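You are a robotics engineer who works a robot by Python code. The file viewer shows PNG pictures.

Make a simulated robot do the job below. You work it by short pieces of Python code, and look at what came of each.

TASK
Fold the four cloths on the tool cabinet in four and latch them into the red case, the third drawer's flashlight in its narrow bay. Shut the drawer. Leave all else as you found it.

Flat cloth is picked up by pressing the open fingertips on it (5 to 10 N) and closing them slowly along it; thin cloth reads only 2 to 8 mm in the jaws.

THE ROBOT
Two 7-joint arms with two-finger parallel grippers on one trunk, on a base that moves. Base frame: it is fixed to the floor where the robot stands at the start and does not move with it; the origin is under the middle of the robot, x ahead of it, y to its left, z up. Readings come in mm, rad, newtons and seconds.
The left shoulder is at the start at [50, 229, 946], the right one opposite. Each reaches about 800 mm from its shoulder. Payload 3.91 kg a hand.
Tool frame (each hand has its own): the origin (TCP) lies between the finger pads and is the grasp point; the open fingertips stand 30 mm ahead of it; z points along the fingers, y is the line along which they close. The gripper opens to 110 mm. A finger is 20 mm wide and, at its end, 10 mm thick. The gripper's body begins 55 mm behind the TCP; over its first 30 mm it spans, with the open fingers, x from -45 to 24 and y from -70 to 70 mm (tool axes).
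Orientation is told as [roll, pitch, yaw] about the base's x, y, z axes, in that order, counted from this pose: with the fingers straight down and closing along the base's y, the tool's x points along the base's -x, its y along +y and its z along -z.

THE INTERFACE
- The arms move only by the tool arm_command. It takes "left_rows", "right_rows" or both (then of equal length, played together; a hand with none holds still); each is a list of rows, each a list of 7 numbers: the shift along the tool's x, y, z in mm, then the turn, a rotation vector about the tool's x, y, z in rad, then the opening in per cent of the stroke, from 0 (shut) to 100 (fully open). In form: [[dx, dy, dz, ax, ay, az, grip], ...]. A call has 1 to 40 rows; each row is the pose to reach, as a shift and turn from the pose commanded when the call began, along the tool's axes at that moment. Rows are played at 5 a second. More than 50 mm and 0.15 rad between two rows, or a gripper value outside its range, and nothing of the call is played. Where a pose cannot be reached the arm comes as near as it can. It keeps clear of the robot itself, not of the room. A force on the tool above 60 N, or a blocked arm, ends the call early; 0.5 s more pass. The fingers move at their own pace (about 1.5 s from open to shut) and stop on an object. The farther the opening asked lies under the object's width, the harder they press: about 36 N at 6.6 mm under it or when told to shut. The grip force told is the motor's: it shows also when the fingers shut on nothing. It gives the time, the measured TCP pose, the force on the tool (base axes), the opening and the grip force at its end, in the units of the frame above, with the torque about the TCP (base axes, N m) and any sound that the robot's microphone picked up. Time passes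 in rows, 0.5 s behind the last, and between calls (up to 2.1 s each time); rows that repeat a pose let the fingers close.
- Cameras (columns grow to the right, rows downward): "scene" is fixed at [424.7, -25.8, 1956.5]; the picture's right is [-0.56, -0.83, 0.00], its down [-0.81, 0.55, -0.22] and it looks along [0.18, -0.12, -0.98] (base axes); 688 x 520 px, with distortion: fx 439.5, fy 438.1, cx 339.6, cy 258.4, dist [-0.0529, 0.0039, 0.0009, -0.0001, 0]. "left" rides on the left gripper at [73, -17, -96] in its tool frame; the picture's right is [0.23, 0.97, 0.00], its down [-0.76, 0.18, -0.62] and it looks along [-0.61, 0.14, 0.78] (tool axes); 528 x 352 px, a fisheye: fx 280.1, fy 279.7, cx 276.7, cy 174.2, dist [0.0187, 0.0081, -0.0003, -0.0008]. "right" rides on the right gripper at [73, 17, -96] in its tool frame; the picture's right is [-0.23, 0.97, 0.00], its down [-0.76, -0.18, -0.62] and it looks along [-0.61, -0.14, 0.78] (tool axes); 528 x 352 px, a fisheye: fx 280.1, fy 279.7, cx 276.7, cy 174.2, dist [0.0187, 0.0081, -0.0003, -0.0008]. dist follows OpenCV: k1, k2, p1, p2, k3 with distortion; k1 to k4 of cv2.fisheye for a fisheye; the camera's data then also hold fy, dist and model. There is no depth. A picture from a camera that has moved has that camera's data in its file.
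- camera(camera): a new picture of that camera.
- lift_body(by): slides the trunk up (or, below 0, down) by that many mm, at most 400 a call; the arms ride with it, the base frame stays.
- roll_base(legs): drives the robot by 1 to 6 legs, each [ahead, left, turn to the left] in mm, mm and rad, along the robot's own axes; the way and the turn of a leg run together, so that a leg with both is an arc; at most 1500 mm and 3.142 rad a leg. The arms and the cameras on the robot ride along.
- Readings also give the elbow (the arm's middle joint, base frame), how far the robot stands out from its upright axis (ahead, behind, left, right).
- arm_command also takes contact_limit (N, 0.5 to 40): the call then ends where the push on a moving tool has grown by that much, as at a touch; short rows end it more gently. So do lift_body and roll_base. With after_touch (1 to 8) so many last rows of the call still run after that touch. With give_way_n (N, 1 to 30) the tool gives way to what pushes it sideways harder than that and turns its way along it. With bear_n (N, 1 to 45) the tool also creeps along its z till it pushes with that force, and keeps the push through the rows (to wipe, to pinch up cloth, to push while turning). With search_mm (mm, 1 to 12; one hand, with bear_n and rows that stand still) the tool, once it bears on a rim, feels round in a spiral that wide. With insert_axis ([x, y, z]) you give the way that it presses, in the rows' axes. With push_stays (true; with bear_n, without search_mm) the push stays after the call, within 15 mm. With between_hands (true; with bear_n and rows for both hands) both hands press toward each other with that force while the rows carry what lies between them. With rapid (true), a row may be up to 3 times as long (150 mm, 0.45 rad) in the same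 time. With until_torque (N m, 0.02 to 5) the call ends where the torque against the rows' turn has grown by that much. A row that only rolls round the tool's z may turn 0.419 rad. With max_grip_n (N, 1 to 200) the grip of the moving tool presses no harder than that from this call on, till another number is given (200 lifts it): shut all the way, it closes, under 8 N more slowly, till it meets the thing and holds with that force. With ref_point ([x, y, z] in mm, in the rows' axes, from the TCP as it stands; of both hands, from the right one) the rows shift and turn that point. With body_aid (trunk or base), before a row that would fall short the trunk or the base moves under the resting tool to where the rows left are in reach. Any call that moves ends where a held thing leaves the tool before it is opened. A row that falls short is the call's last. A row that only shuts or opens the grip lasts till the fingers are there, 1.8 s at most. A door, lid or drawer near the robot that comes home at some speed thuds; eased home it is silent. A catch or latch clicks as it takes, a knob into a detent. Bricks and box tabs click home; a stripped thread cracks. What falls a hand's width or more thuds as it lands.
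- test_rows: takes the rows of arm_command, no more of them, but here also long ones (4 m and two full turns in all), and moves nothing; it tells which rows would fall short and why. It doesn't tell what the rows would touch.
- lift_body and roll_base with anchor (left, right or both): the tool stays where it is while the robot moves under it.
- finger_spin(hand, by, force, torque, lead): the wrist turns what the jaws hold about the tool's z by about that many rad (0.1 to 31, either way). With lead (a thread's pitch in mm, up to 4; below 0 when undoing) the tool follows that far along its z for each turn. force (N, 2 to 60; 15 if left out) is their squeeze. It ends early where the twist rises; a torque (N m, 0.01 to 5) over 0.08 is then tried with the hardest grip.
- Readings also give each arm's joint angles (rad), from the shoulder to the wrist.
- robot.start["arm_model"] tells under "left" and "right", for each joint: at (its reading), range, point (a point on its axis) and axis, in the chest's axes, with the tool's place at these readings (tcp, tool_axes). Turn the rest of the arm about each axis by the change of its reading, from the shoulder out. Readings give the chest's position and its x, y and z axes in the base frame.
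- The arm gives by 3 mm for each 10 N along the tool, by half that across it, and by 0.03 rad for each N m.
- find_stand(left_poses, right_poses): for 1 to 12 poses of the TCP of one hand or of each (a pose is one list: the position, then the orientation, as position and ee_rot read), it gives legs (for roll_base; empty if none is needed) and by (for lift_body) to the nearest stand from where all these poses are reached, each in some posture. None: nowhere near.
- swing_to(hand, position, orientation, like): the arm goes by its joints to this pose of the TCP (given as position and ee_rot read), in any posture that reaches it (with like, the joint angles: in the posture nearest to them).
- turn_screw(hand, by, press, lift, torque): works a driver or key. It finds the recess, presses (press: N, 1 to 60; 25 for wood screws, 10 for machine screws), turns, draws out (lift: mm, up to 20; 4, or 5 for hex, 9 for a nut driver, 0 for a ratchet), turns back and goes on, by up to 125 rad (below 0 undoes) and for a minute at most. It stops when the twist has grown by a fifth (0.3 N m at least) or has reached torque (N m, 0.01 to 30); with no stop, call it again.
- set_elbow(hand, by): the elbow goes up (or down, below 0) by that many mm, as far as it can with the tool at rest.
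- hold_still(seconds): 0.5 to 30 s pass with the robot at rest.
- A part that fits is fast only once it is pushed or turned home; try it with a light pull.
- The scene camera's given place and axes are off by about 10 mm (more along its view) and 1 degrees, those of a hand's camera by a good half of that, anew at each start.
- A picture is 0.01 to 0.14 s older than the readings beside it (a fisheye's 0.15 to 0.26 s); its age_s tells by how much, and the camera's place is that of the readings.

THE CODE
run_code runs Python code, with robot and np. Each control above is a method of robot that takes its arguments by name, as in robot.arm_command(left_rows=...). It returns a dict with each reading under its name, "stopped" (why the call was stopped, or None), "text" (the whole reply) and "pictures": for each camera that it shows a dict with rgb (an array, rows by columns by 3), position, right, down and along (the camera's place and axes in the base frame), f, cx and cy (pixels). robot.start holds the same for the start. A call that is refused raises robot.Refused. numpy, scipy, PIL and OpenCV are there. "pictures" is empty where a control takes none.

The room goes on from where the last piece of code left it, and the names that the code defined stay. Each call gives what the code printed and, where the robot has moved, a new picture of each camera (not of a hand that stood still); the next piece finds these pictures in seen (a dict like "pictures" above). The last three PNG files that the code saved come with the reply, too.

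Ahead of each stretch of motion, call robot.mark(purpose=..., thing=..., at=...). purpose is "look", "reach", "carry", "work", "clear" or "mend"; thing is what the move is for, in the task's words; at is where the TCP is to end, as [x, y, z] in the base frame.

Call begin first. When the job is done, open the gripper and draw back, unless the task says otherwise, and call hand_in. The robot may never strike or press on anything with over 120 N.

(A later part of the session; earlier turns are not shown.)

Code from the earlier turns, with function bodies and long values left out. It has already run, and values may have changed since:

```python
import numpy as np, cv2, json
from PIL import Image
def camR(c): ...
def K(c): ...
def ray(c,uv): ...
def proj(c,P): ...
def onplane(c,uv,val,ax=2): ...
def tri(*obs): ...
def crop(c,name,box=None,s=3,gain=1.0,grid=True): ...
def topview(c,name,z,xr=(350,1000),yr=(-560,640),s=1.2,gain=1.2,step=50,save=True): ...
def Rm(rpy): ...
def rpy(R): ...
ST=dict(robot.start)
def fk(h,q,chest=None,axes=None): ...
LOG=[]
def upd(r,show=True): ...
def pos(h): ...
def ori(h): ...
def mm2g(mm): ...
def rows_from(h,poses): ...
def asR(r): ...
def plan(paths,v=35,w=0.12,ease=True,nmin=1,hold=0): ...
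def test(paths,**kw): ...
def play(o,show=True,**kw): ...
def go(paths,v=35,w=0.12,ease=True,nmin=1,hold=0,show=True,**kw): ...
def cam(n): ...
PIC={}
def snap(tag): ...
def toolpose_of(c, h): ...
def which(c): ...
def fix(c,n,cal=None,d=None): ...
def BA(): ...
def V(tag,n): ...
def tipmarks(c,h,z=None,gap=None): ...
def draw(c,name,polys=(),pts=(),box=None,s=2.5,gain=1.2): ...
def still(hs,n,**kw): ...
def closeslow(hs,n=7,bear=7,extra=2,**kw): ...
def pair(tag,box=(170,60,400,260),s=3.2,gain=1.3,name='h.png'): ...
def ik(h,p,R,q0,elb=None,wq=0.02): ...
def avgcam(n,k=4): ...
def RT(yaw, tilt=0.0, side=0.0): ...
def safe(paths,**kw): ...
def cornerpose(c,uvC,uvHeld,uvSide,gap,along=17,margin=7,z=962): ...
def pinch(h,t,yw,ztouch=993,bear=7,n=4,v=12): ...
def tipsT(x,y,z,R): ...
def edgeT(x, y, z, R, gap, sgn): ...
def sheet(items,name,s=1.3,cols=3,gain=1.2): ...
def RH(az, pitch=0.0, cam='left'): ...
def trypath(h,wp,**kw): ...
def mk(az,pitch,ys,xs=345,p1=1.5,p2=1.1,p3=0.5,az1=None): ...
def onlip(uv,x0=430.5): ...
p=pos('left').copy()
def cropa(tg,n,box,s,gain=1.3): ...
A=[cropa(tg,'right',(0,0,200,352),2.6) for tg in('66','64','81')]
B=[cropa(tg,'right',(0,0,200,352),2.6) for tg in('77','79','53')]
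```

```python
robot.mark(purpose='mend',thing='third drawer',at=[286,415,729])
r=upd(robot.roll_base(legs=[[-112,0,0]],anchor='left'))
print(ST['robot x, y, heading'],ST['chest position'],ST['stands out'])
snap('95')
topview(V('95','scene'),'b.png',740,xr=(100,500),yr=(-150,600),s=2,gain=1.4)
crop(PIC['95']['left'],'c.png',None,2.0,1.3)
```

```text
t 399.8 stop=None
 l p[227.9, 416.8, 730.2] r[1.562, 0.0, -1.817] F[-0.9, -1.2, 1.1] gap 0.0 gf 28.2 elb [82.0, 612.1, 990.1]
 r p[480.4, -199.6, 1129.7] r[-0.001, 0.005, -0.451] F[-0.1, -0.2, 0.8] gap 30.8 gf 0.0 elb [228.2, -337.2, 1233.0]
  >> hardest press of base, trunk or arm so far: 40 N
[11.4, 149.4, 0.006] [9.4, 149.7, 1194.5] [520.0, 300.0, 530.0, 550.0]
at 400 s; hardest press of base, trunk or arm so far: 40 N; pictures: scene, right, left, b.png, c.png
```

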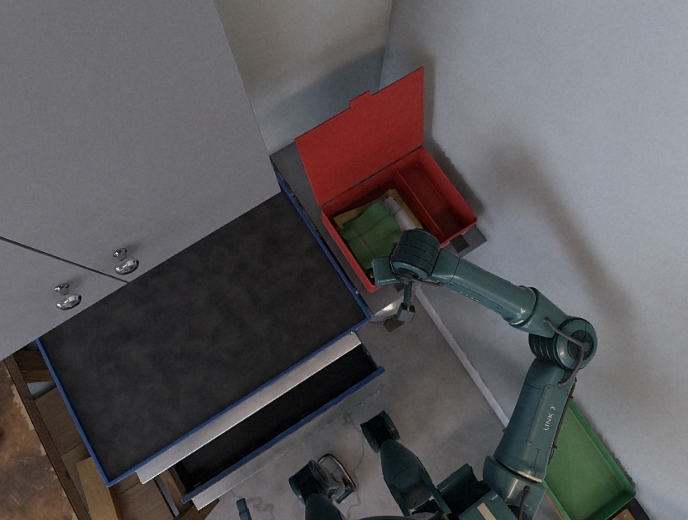

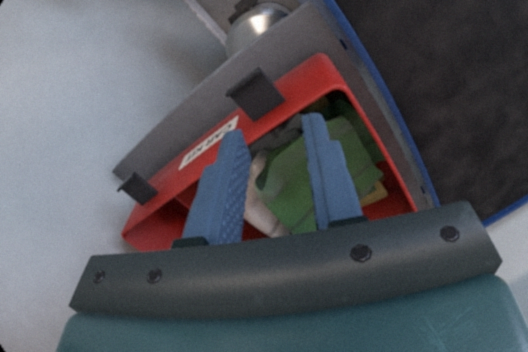

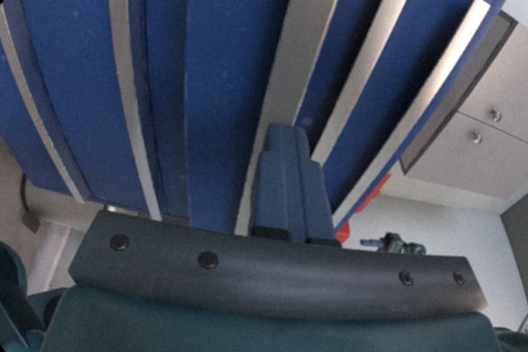

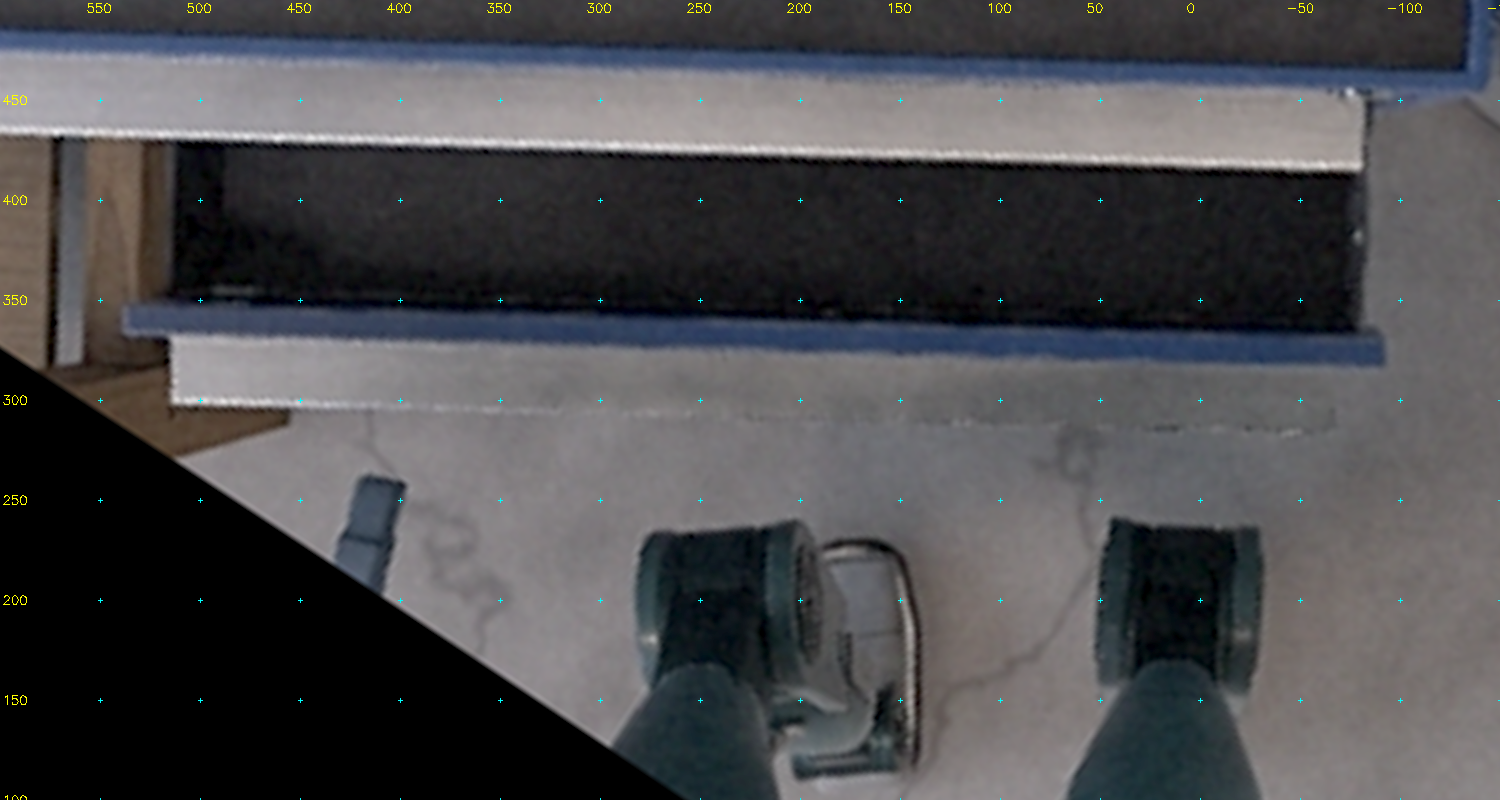

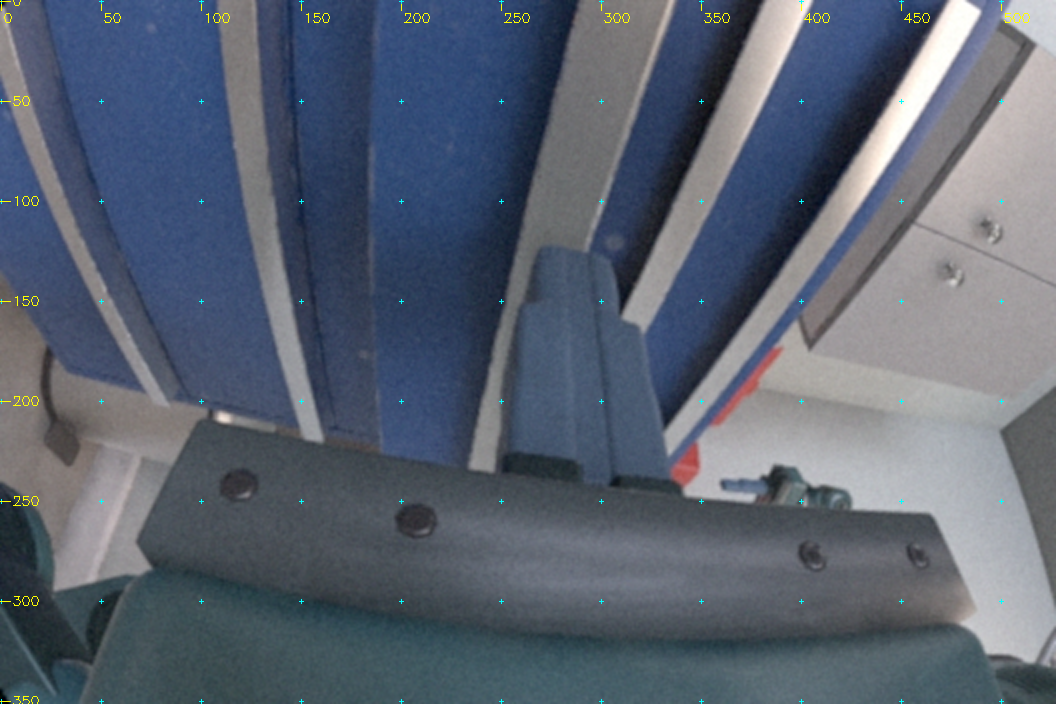

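```python
E=RH(-0.25,0)
robot.mark(purpose='reach',thing='third drawer',at=[287,415,729])
r=safe({'left':[([236,417,729.5],E,mm2g(30)),([250,417,729.5],E,mm2g(48)),([287,415,729.3],E,mm2g(46))]},v=9)
r=go({'left':[(None,None,0)]},nmin=2,ease=False,hold=1)
robot.mark(purpose='work',thing='third drawer',at=[195,417,729])
p=pos('left').copy()
if ST['left_finger_gap']>18:
    r=safe({'left':[(p+[-92,2.5,0],None,0)]},v=12,contact_limit=16)
snap('96')
topview(V('96','scene'),'b.png',670,xr=(100,500),yr=(-150,600),s=2,gain=1.6)
```

```text
t 401.8 stop=None
 l p[287.1, 415.0, 729.4] r[1.573, -0.004, -1.817] F[-0.9, -1.2, 1.0] gap 45.1 gf 0.1 elb [102.2, 609.8, 991.0]
 r p[480.6, -199.6, 1129.7] r[-0.001, 0.005, -0.451] F[0.0, -0.2, 0.9] gap 30.8 gf 0.0 elb [229.1, -337.1, 1233.0]
  >> left joints allow a turn about the tool's z of: [2.967, -1.92] | hardest press of base, trunk or arm so far: 40 N
t 403.2 stop=None
 l p[287.2, 415.1, 729.3] r[1.574, -0.002, -1.817] F[-0.8, -1.1, 1.1] gap 23.8 gf 36.0 elb [101.9, 608.9, 990.1]
 r p[480.6, -199.6, 1129.7] r[-0.001, 0.005, -0.451] F[-0.1, -0.2, 0.8] gap 30.8 gf 0.1 elb [229.1, -337.1, 1233.0]
  >> left joints allow a turn about the tool's z of: [2.967, -1.92] | hardest press of base, trunk or arm so far: 40 N
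t 407.4 stop=None
 l p[197.3, 418.1, 729.3] r[1.576, -0.002, -1.817] F[4.2, -1.2, 1.2] gap 23.8 gf 36.0 elb [70.9, 608.9, 984.9]
 r p[480.9, -199.6, 1129.6] r[-0.001, 0.005, -0.451] F[-0.1, -0.1, 0.8] gap 30.8 gf 0.1 elb [229.1, -337.1, 1233.0]
  >> left joints allow a turn about the tool's z of: [4.014, -1.92] | hardest press of base, trunk or arm so far: 40 N
at 407 s; hardest press of base, trunk or arm so far: 40 N; pictures: scene, left, b.png
```

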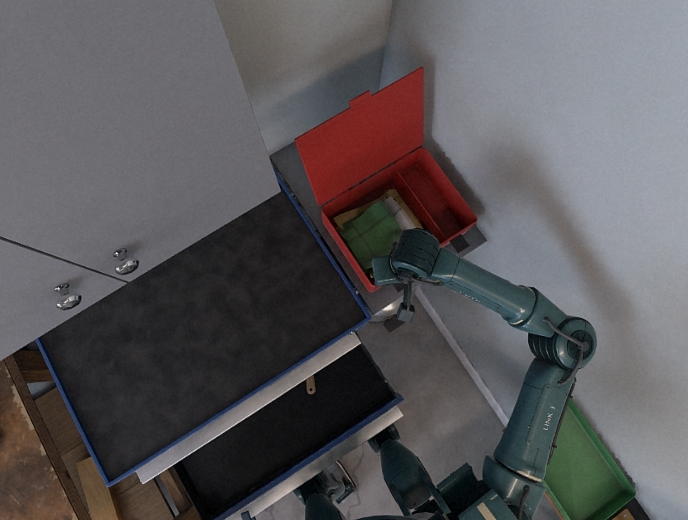

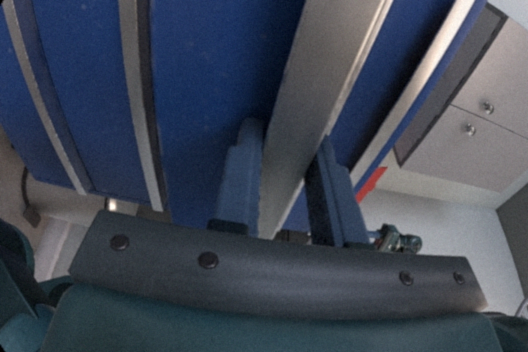

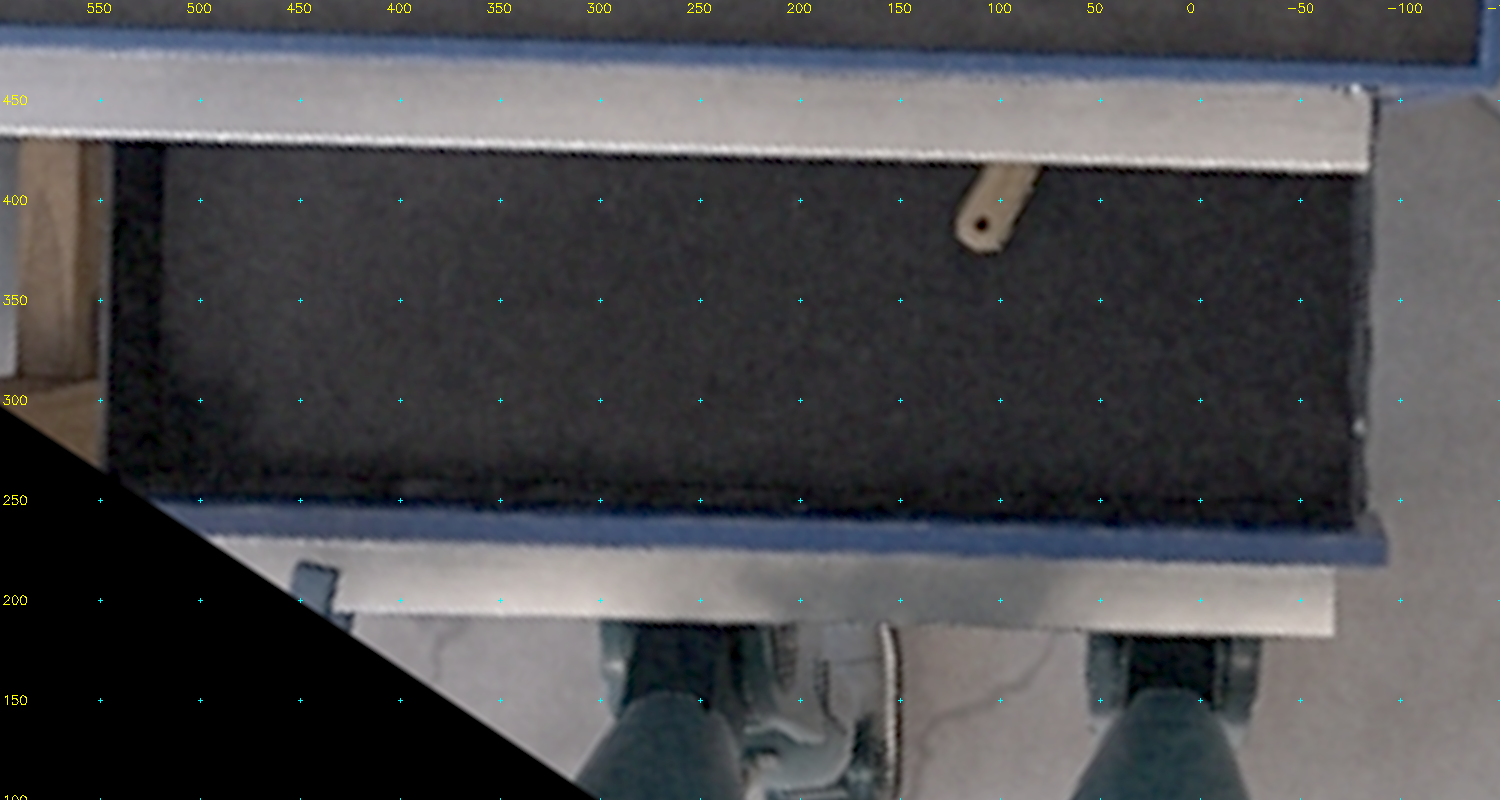

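```python
last=None
for r in LOG:
    k=(tuple(r.get('robot x, y, heading',())),)
    if k!=last:
        print(r['t'],r.get('robot x, y, heading'),r.get('stands out'),r.get('chest position'),[l for l in r['text'].split('\n') if not l.startswith(('t:','left','right','trunk travel','robot x','stands out','chest '))])
    last=k
so=np.array([r['stands out'] for r in LOG if 'stands out' in r]);print(so.min(0),so.max(0))
a,b,c3,d=V('81','right'),V('79','right'),V('66','right'),V('53','right')
print('leg foot',onplane(a,(133,114),0),onplane(b,(105,102),0))
print('far-wall leg',onplane(c3,(129,133),0),onplane(c3,(51,157),0))
crop(PIC['95']['right'],'a.png',(60,0,460,260),3.2,1.4)
crop(PIC['0']['scene'],'b.png',(480,380,688,520),6,1.4)
```

```text
3.9 [-3.4, -0.4, -0.003] [420.0, 300.0, 580.0, 400.0] [-0.1, -0.1, 1206.3] []
5.7 [122.0, 149.0, 0.005] [420.0, 300.0, 580.0, 400.0] [121.6, 151.5, 1206.3] []
60.5 [122.0, 149.1, 0.005] [490.0, 300.0, 300.0, 570.0] [120.5, 150.5, 1206.3] []
62.9 [122.0, 149.0, 0.005] [490.0, 300.0, 300.0, 570.0] [120.6, 150.3, 1206.2] []
108.4 [122.1, 149.1, 0.005] [550.0, 300.0, 420.0, 410.0] [120.6, 150.3, 1204.1] ['stopped in row 3 (left hand): the held thing left the tool; the commanded pose is now the measured one']
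110.0 [122.0, 149.0, 0.005] [550.0, 300.0, 420.0, 420.0] [120.8, 150.4, 1204.3] []
192.9 [122.0, 149.1, 0.005] [490.0, 300.0, 580.0, 460.0] [120.9, 150.2, 1204.5] []
195.8 [122.0, 149.0, 0.005] [490.0, 300.0, 580.0, 300.0] [121.0, 150.1, 1203.6] []
394.4 [121.9, 149.0, 0.005] [520.0, 300.0, 520.0, 550.0] [120.9, 150.4, 1194.3] []
397.1 [122.0, 149.0, 0.005] [520.0, 300.0, 520.0, 550.0] [121.0, 150.4, 1194.5] ['the trunk leant on something, up to 47 N', 'hardest press of base, trunk or arm so far: 40 N', 'stopped in row 12 (left hand): the held thing left the tool; the commanded pose is now the measured one']
399.8 [11.4, 149.4, 0.006] [520.0, 300.0, 530.0, 550.0] [9.4, 149.7, 1194.5] ['hardest press of base, trunk or arm so far: 40 N']
401.8 [11.6, 149.4, 0.006] [520.0, 300.0, 530.0, 550.0] [9.6, 149.7, 1194.5] ['hardest press of base, trunk or arm so far: 40 N']
[370. 300. 300. 300.] [660. 300. 590. 580.]
leg foot [-326.76  -20.89    0.  ] [-320.078  -20.833    0.   ]
far-wall leg [-347.291 -368.594    0.   ] [-997.072 -353.476    0.   ]
at 407 s; hardest press of base, trunk or arm so far: 40 N; pictures: a.png, b.png
```

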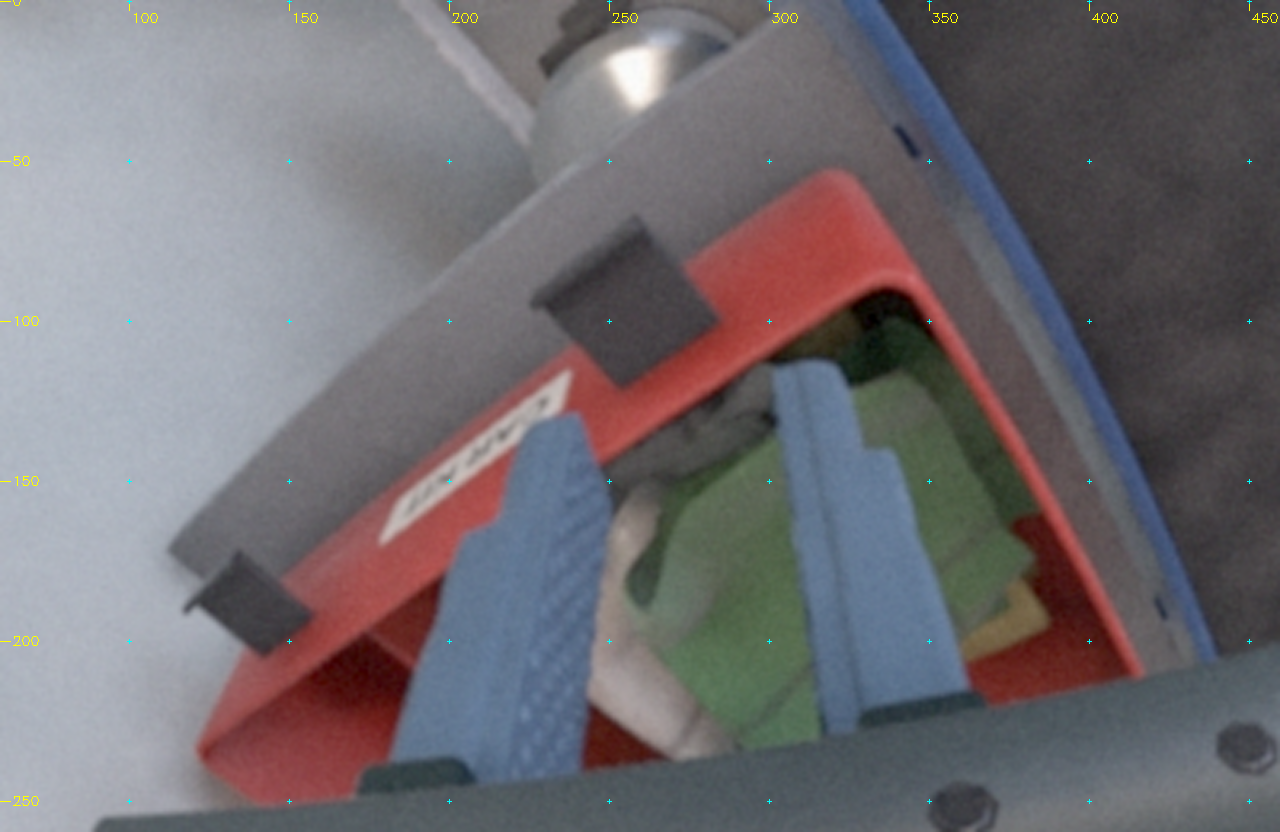

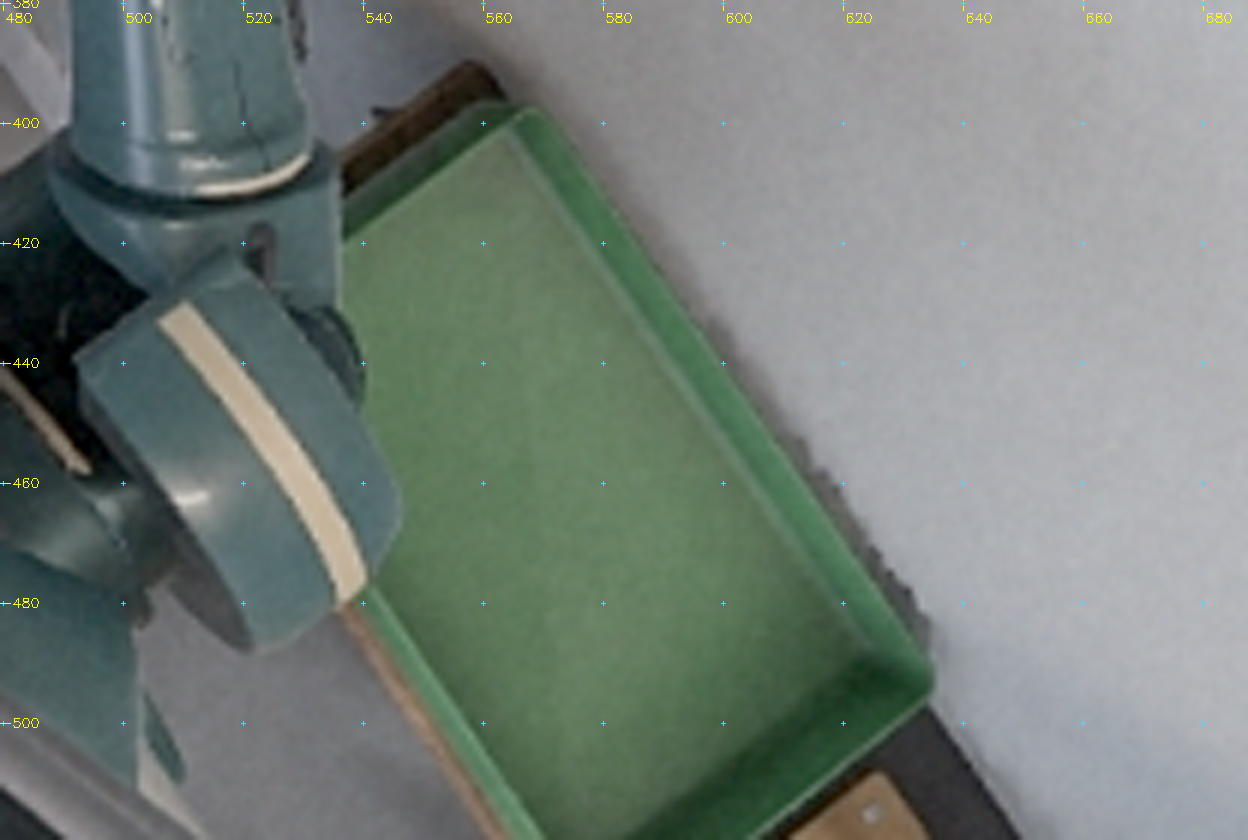

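```python
hits=[]
for tg in PIC:
    for n in('left','right'):
        if n not in PIC[tg]: continue
        try: c=V(tg,n)
        except Exception: continue
        cnt=0
        for P in ([-60,800,950],[-60,800,500],[-60,800,0],[-250,600,0],[-300,750,800]):
            P=np.array(P,float);d=P-np.array(c['position'])
            if d@np.array(c['along'])<0.3*np.linalg.norm(d): continue
            u,v=proj(c,P[None])[0]
            if 0<u<528 and 0<v<240: cnt+=1
        if cnt: hits.append((cnt,tg,n))
hits.sort(reverse=True);print(hits[:20])
if hits: sheet([(t,n) for _,t,n in hits[:4]],'a.png',1.45,2)
```

```text
[(3, '48', 'right'), (3, '46', 'right'), (3, '21', 'right'), (3, '20', 'right'), (3, '19', 'right'), (2, '47', 'right'), (1, '83', 'right'), (1, '82a', 'right'), (1, '82', 'right'), (1, '56', 'right'), (1, '55', 'right'), (1, '54', 'right'), (1, '53', 'right'), (1, '30', 'left'), (1, '29', 'left'), (1, '28', 'left'), (1, '27', 'left')]
at 407 s; hardest press of base, trunk or arm so far: 40 N; pictures: a.png
```

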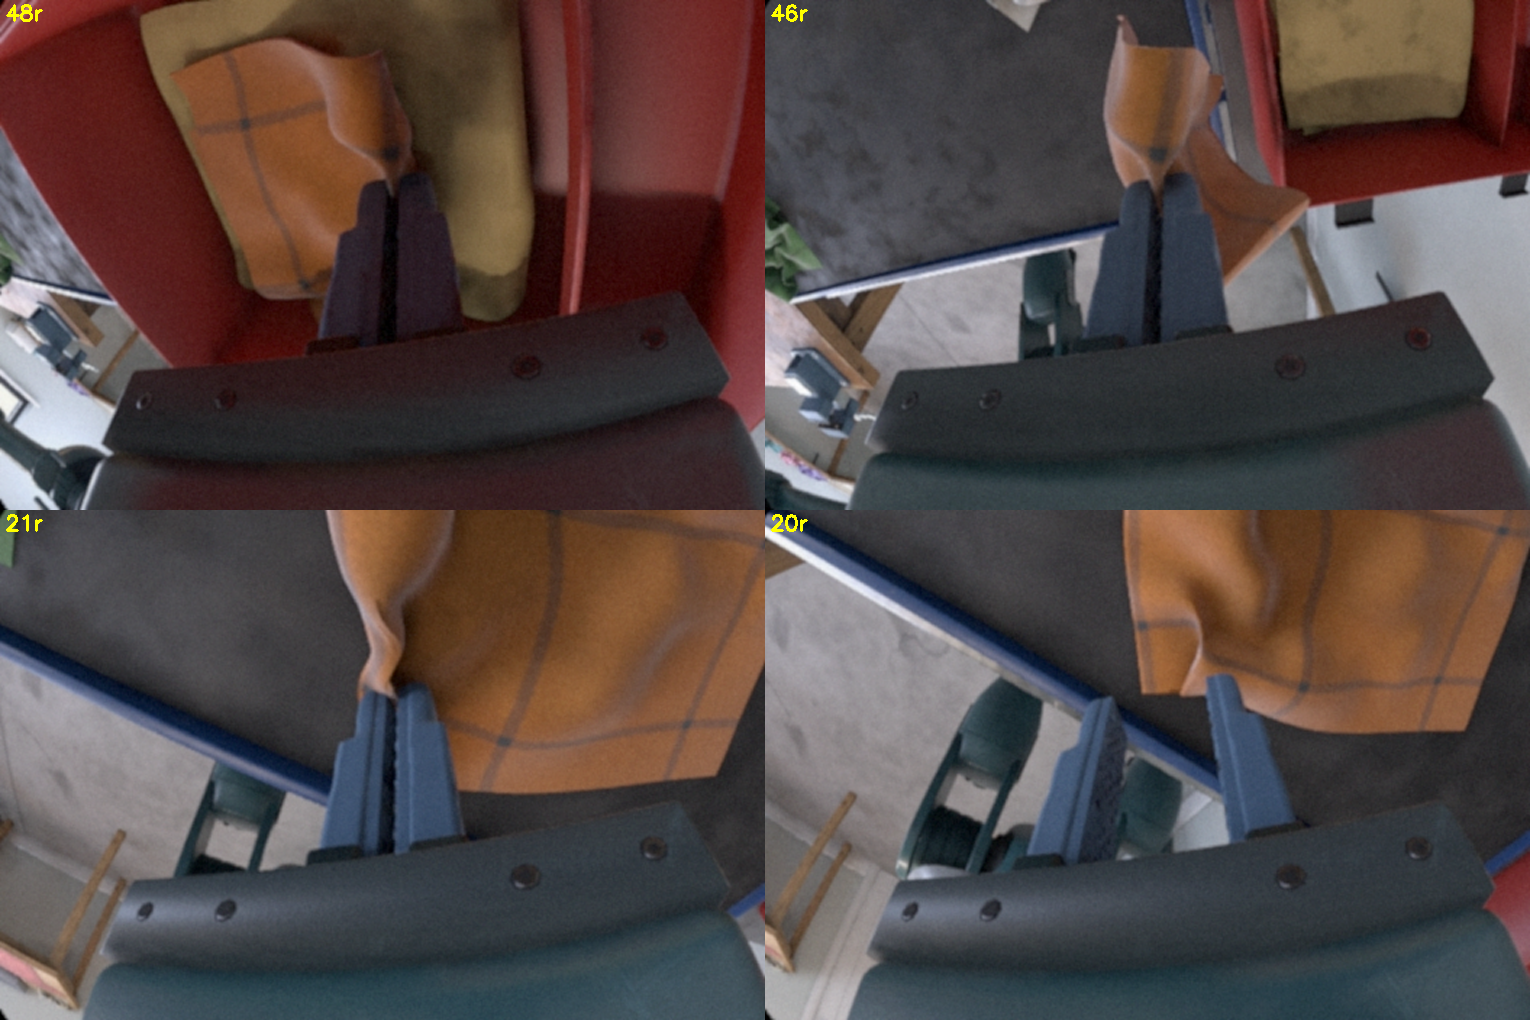

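```python
c=V('21','right');c6=V('46','right');c8=V('48','right');c20=V('20','right')
print('far table legs',onplane(c,(84,221),0),onplane(c,(86,255),0),onplane(c,(5,214),0),onplane(c20,(60,195),0))
A=[cropa('46','right',(0,180,130,352),5),cropa('48','right',(0,160,130,332),5)]
Image.fromarray(np.hstack(A)).save('a.png')
print(c6['position'],c8['position'])
Image.fromarray(np.hstack([topview(c,None,0,xr=(-1600,500),yr=(-200,1800),s=0.38,step=200),topview(c20,None,0,xr=(-1600,500),yr=(-200,1800),s=0.38,step=200)])).save('b.png')
```

```text
far table legs [-1197.41    856.672     0.   ] [-1697.638   855.102     0.   ] [-1708.858  1737.793     0.   ] [-1198.924   865.142     0.   ]
[ 651.032 -115.715 1271.396] [ 663.667 -353.209 1116.103]
at 407 s; hardest press of base, trunk or arm so far: 40 N; pictures: _t.png, a.png, b.png
```

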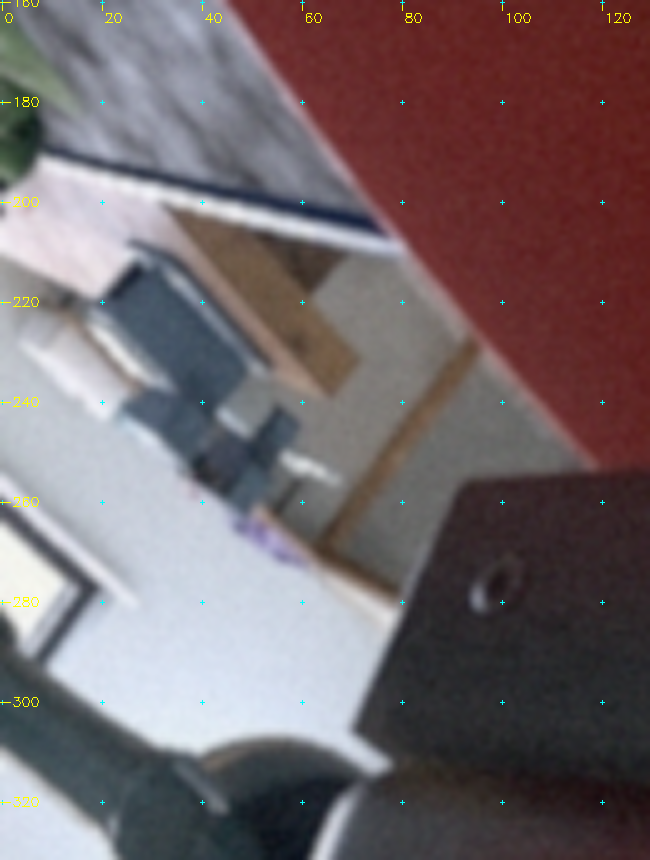

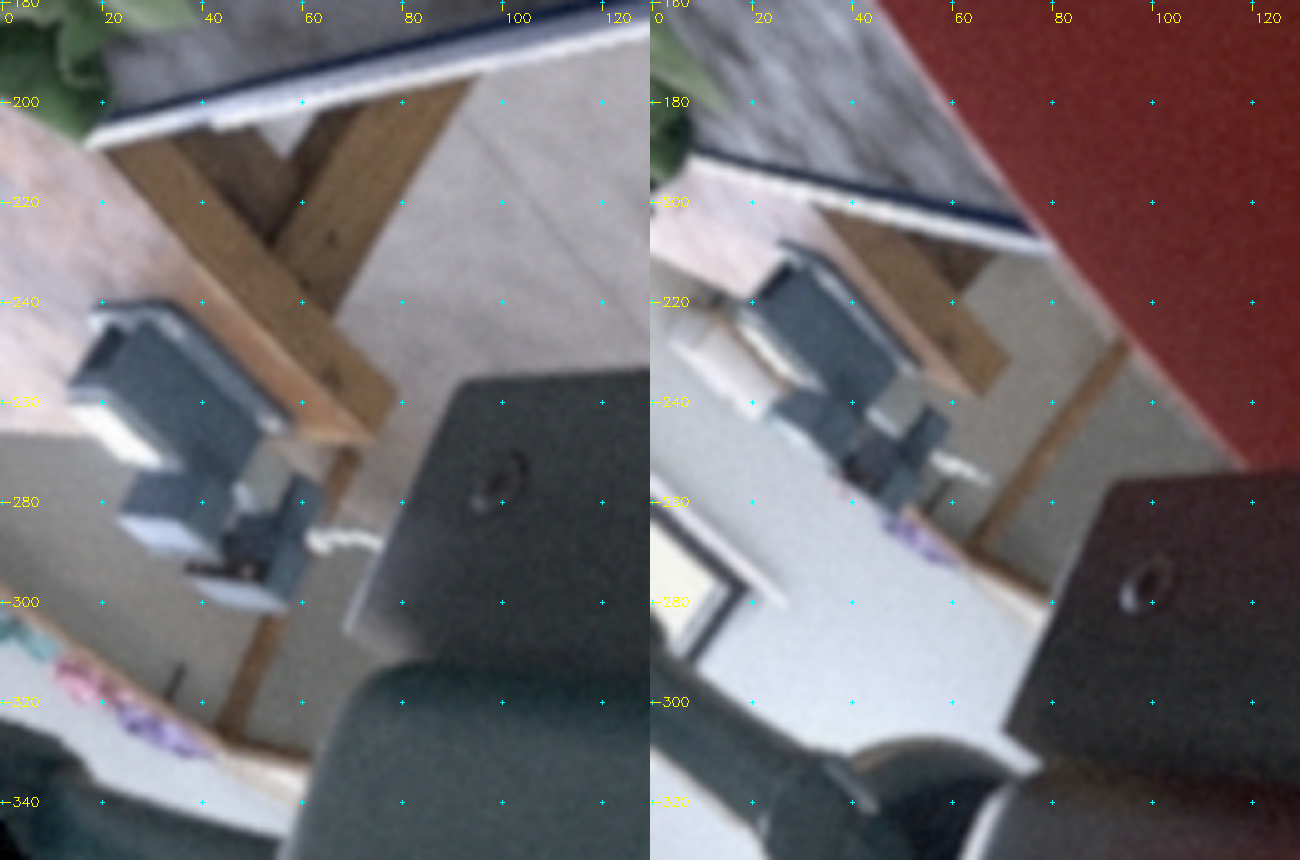

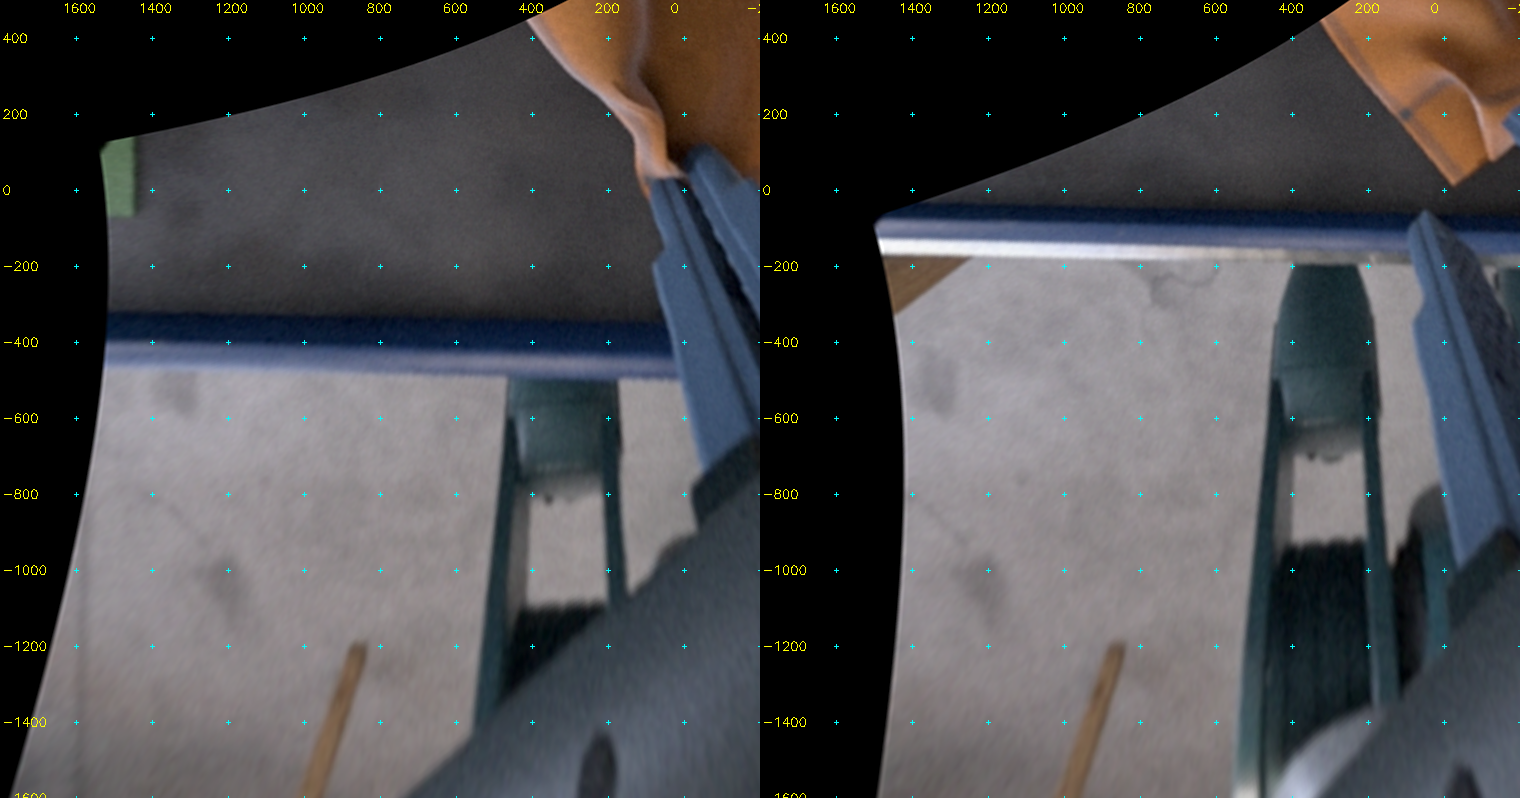

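```python
snap('97')
print(ST.keys())
```

```text
dict_keys(['stopped', 'text', 't', 'left_position', 'left_ee_rot', 'left_wrist_force', 'left_torque', 'left_finger_gap', 'left_finger_force', 'left_joint angles', 'left_elbow', 'right_position', 'right_ee_rot', 'right_wrist_force', 'right_torque', 'right_finger_gap', 'right_finger_force', 'right_joint angles', 'right_elbow', 'trunk travel left (down, up)', 'robot x, y, heading', 'stands out', 'chest position', 'chest axes', 'pictures', 'arm_model', "left joints allow a turn about the tool's z of", "right joints allow a turn about the tool's z of", 'left_mean force', 'right_mean force', 'left hand out of reach, approached as far as the arm can', 'stopped in row 3 (left hand)', 'the trunk leant on something, up to 47 N', 'hardest press of base, trunk or arm so far', 'stopped in row 12 (left hand)'])
at 407 s; hardest press of base, trunk or arm so far: 40 N; pictures: none, as the robot has not moved
```

```python
crop(V('97','scene'),'s.png',None,2.0,1.3)
sheet([('97','left'),('97','right')],'h.png',1.5,2)
print(ST['text'])
```

```text
t: 407.4
left_position: [197.3, 418.1, 729.3]
left_ee_rot: [1.576, -0.002, -1.817]
left_wrist_force: [4.2, -1.2, 1.2]
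left_torque: [0.02, 0.07, 0.1]
left_finger_gap: 23.8
left_finger_force: 36.0
left_joint angles: [0.089, 0.895, -1.847, 1.491, -1.71, -1.637, 0.965]
left_elbow: [70.9, 608.9, 984.9]
right_position: [480.9, -199.6, 1129.6]
right_ee_rot: [-0.001, 0.005, -0.451]
right_wrist_force: [-0.1, -0.1, 0.8]
right_torque: [0.02, 0.01, 0.01]
right_finger_gap: 30.8
right_finger_force: 0.1
right_joint angles: [1.791, 1.051, -1.471, 1.59, -1.449, 1.861, -2.122]
right_elbow: [229.1, -337.1, 1233.0]
left joints allow a turn about the tool's z of: [4.014, -1.92]
trunk travel left (down, up): [-414.0, 89.0]
robot x, y, heading: [11.6, 149.4, 0.006]
stands out: [520.0, 300.0, 530.0, 550.0]
chest position: [10.1, 149.8, 1193.7]
chest axes: [[1.0, 0.0042, -0.0003], [-0.0042, 1.0, 0.0], [0.0003, 0.0, 1.0]]
hardest press of base, trunk or arm so far: 40 N
at 407 s; hardest press of base, trunk or arm so far: 40 N; pictures: s.png, h.png
```

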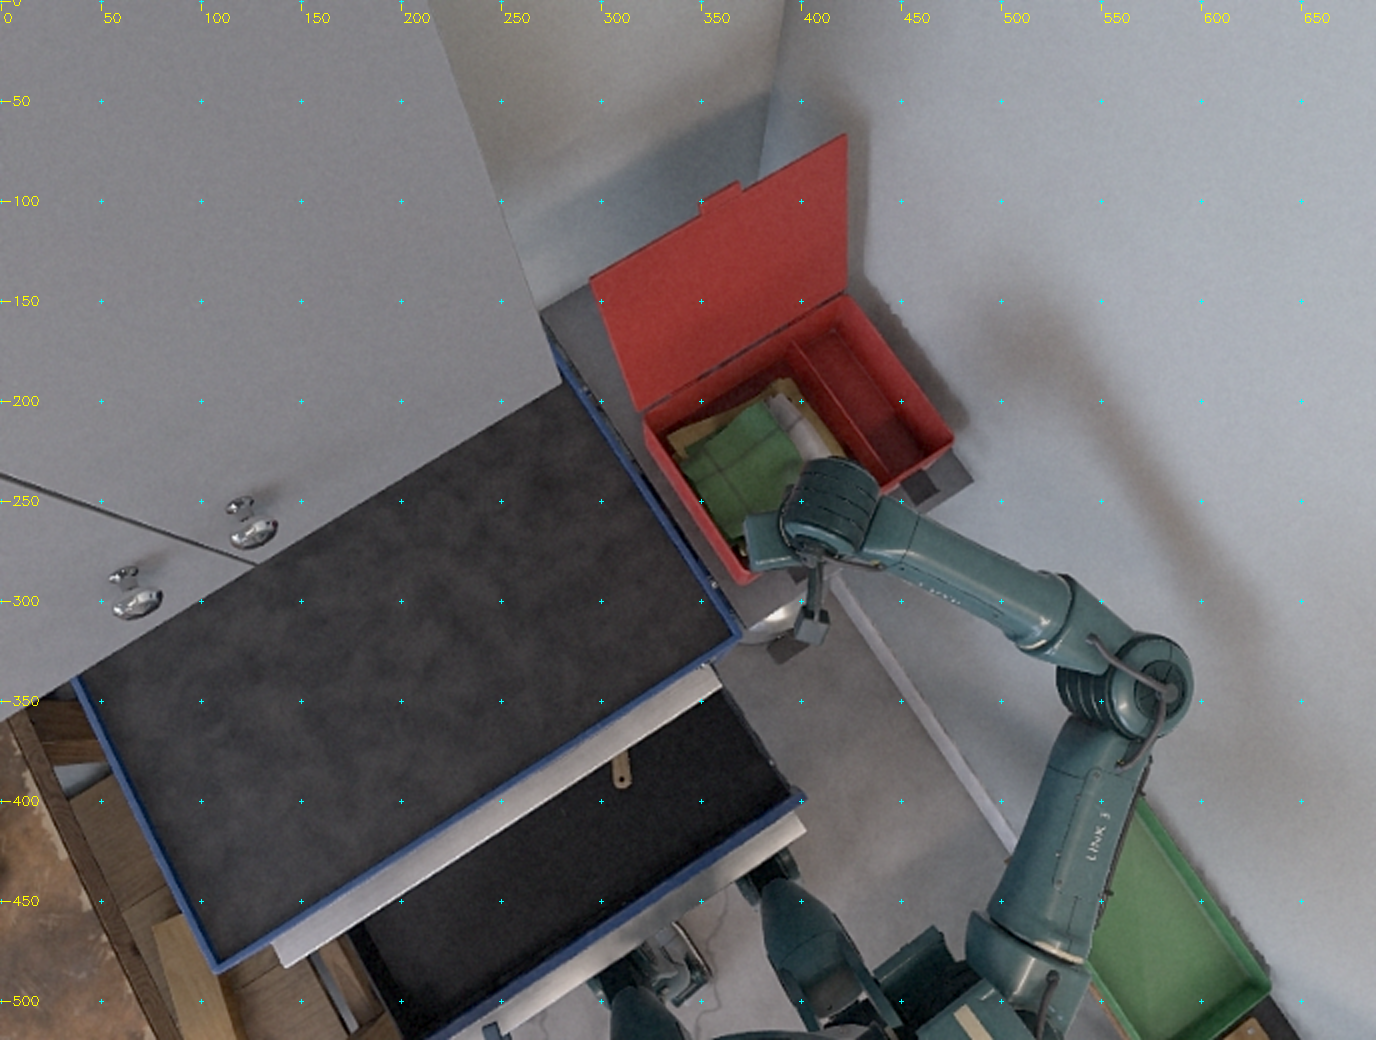

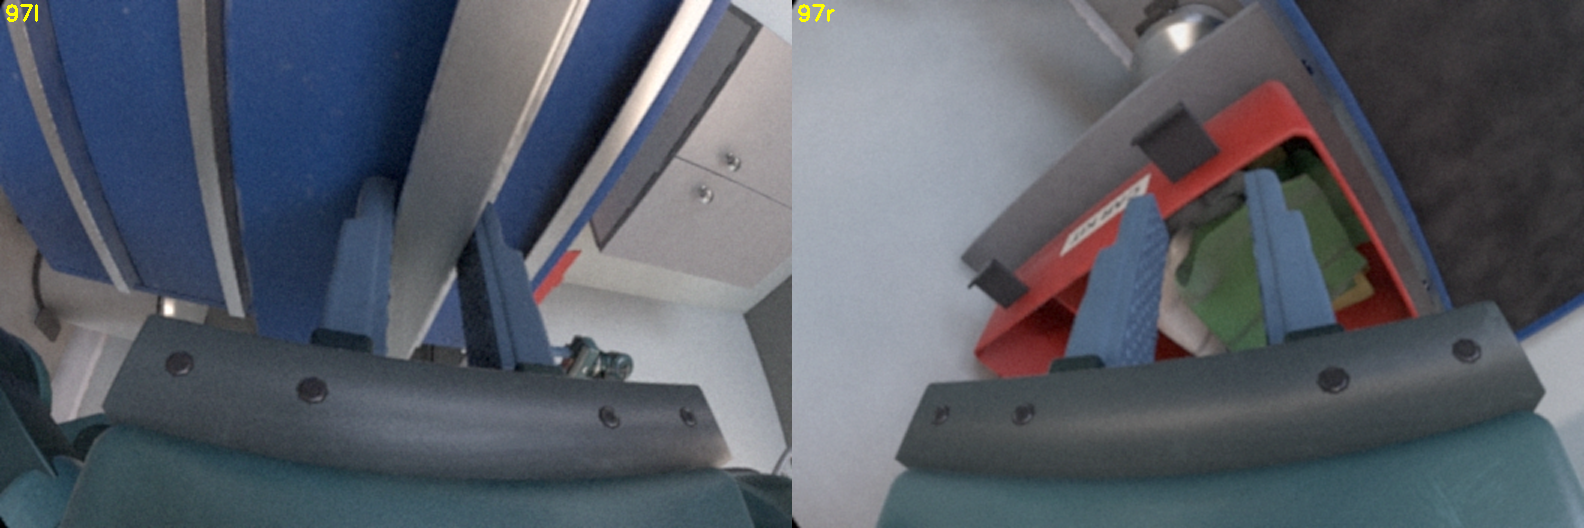

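```python
wp=[((365,-100,1095),RT(-0.15,0.05),mm2g(45)),((335,30,950),RT(0.15,0.15),mm2g(60)),((335,110,815),RT(0.3,0.25),mm2g(70))]
print(trypath('right',wp,v=40,w=0.12))
q=np.array(ST['right_joint angles'])
for p,R,g in wp:
    q,e,er,pts=ik('right',np.array(p),R,q);print(np.round(q,2),round(e,1),np.round(pts[[3,5]]))
```

```text
(15, 'every row is in reach')
[ 1.76  1.15 -1.45  2.21 -1.37  1.74 -1.9 ] 0.0 [[ 205. -353. 1224.]
 [ 355. -100. 1285.]]
[ 1.44  0.73 -1.67  2.34 -1.92  1.52 -1.66] 0.0 [[ 304. -270. 1161.]
 [ 307.   30. 1138.]]
[ 1.19  0.39 -1.9   2.04 -2.36  1.4  -1.61] 0.0 [[ 332. -177. 1078.]
 [ 288.  110.  999.]]
at 407 s; hardest press of base, trunk or arm so far: 40 N; pictures: scene
```

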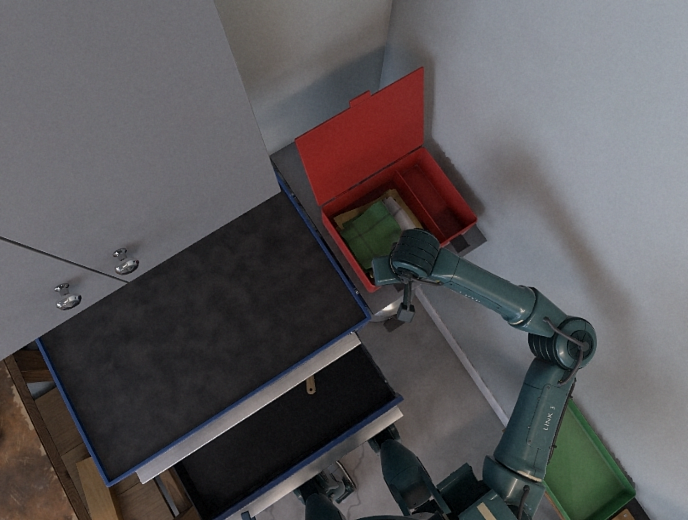

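```python
robot.mark(purpose='reach',thing="third drawer's flashlight",at=[335,110,815])
safe({'right':wp},v=40,w=0.12)
snap('98')
crop(V('98','right'),'r.png',None,2.6,1.6)
```

```text
t 410.8 stop=None
 l p[197.2, 418.1, 729.3] r[1.576, -0.002, -1.817] F[3.5, -0.8, 1.1] gap 23.8 gf 35.3 elb [71.0, 609.9, 984.9]
 r p[334.5, 109.4, 814.3] r[-0.077, -0.236, 0.309] F[-0.1, 0.0, 0.9] gap 69.3 gf 0.0 elb [334.9, -175.0, 1082.2]
  >> right joints allow a turn about the tool's z of: [5.236, -1.92] | hardest press of base, trunk or arm so far: 40 N
at 411 s; hardest press of base, trunk or arm so far: 40 N; pictures: scene, right, r.png
```

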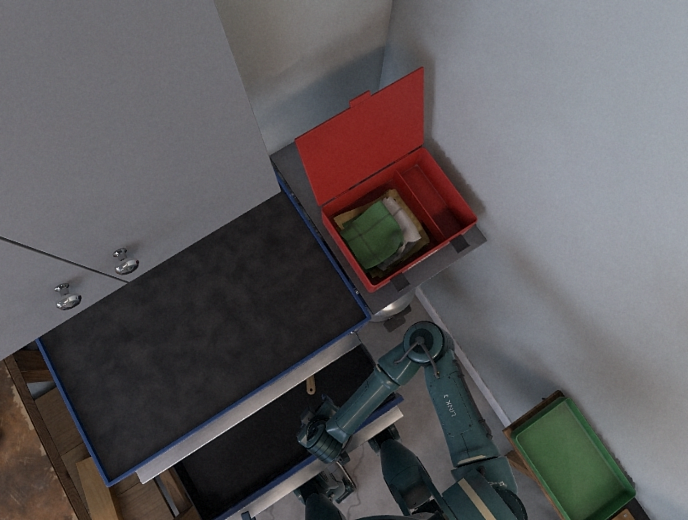

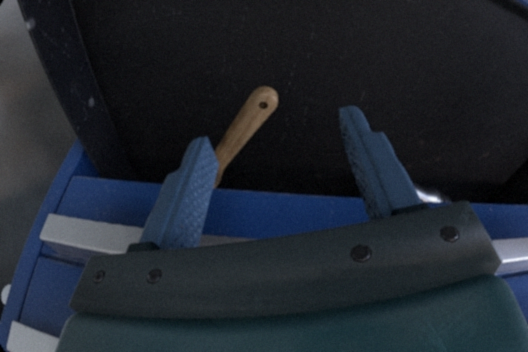

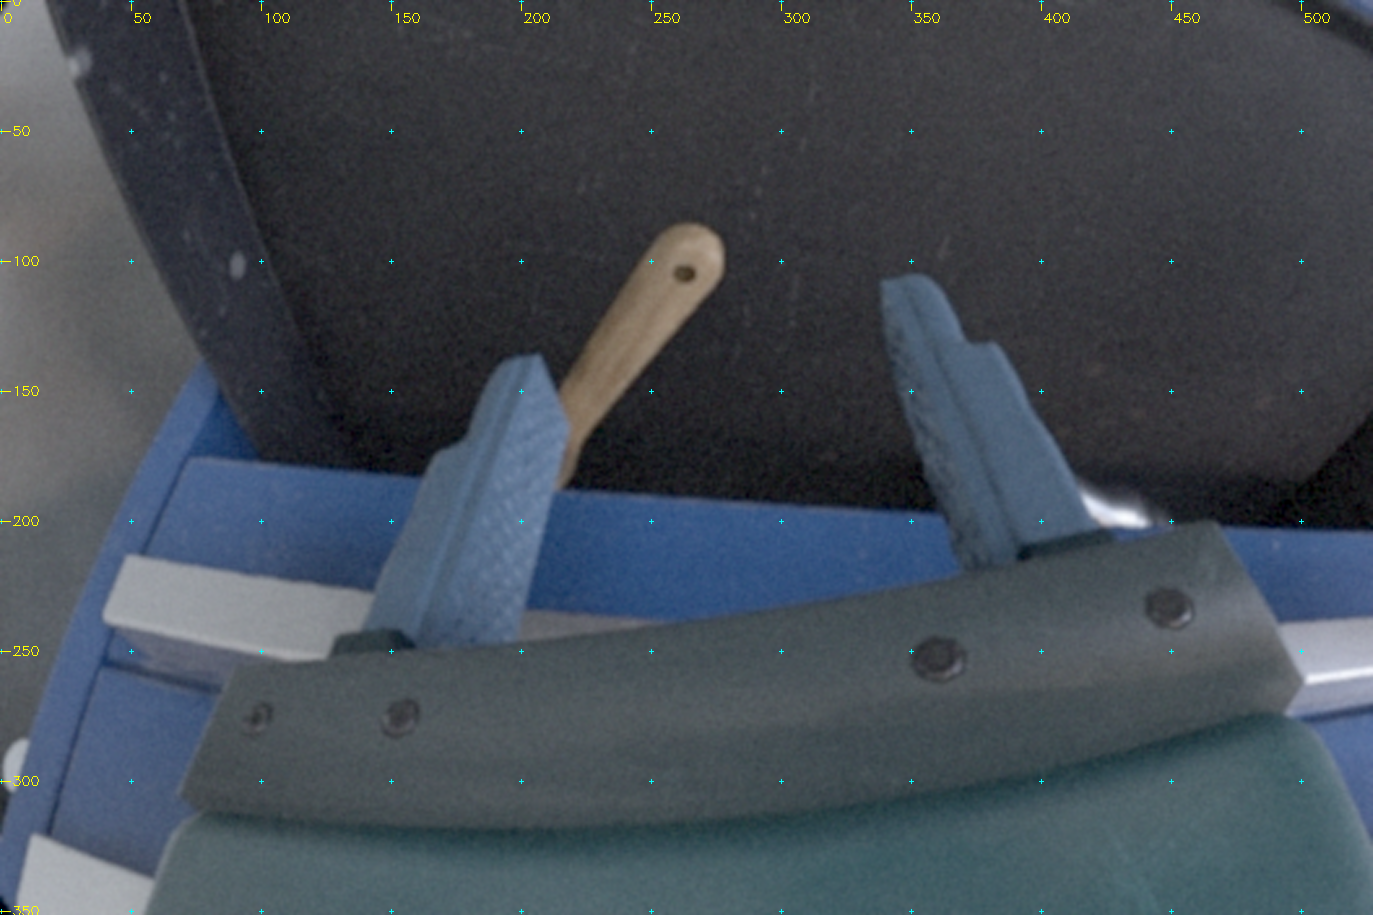

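```python
c=V('98','right')
print(c['position'])
for uv in [(430,195),(418,188),(440,199),(263,104),(217,186),(300,192),(500,182),(130,160)]:
    print(uv,np.round(onplane(c,uv,680)),np.round(onplane(c,uv,665)))
cs=V('97','scene')
print(tri((c,(263,104)),(cs,(310.5,389.3))))
crop(c,'r.png',(340,130,528,240),7,2.2)
```

```text
[238.397 106.681 889.31 ]
(430, 195) [537. 348. 680.] [558. 365. 665.]
(418, 188) [521. 318. 680.] [541. 333. 665.]
(440, 199) [546. 372. 680.] [568. 392. 665.]
(263, 104) [403.  99. 680.] [415.  99. 665.]
(217, 186) [543.  42. 680.] [565.  38. 665.]
(300, 192) [545. 153. 680.] [567. 156. 665.]
(500, 182) [494. 463. 680.] [512. 489. 665.]
(130, 160) [499. -70. 680.] [518. -82. 665.]
(array([387.9, 103.1, 700.3]), [3.1, 3.1])
at 411 s; hardest press of base, trunk or arm so far: 40 N; pictures: r.png
```

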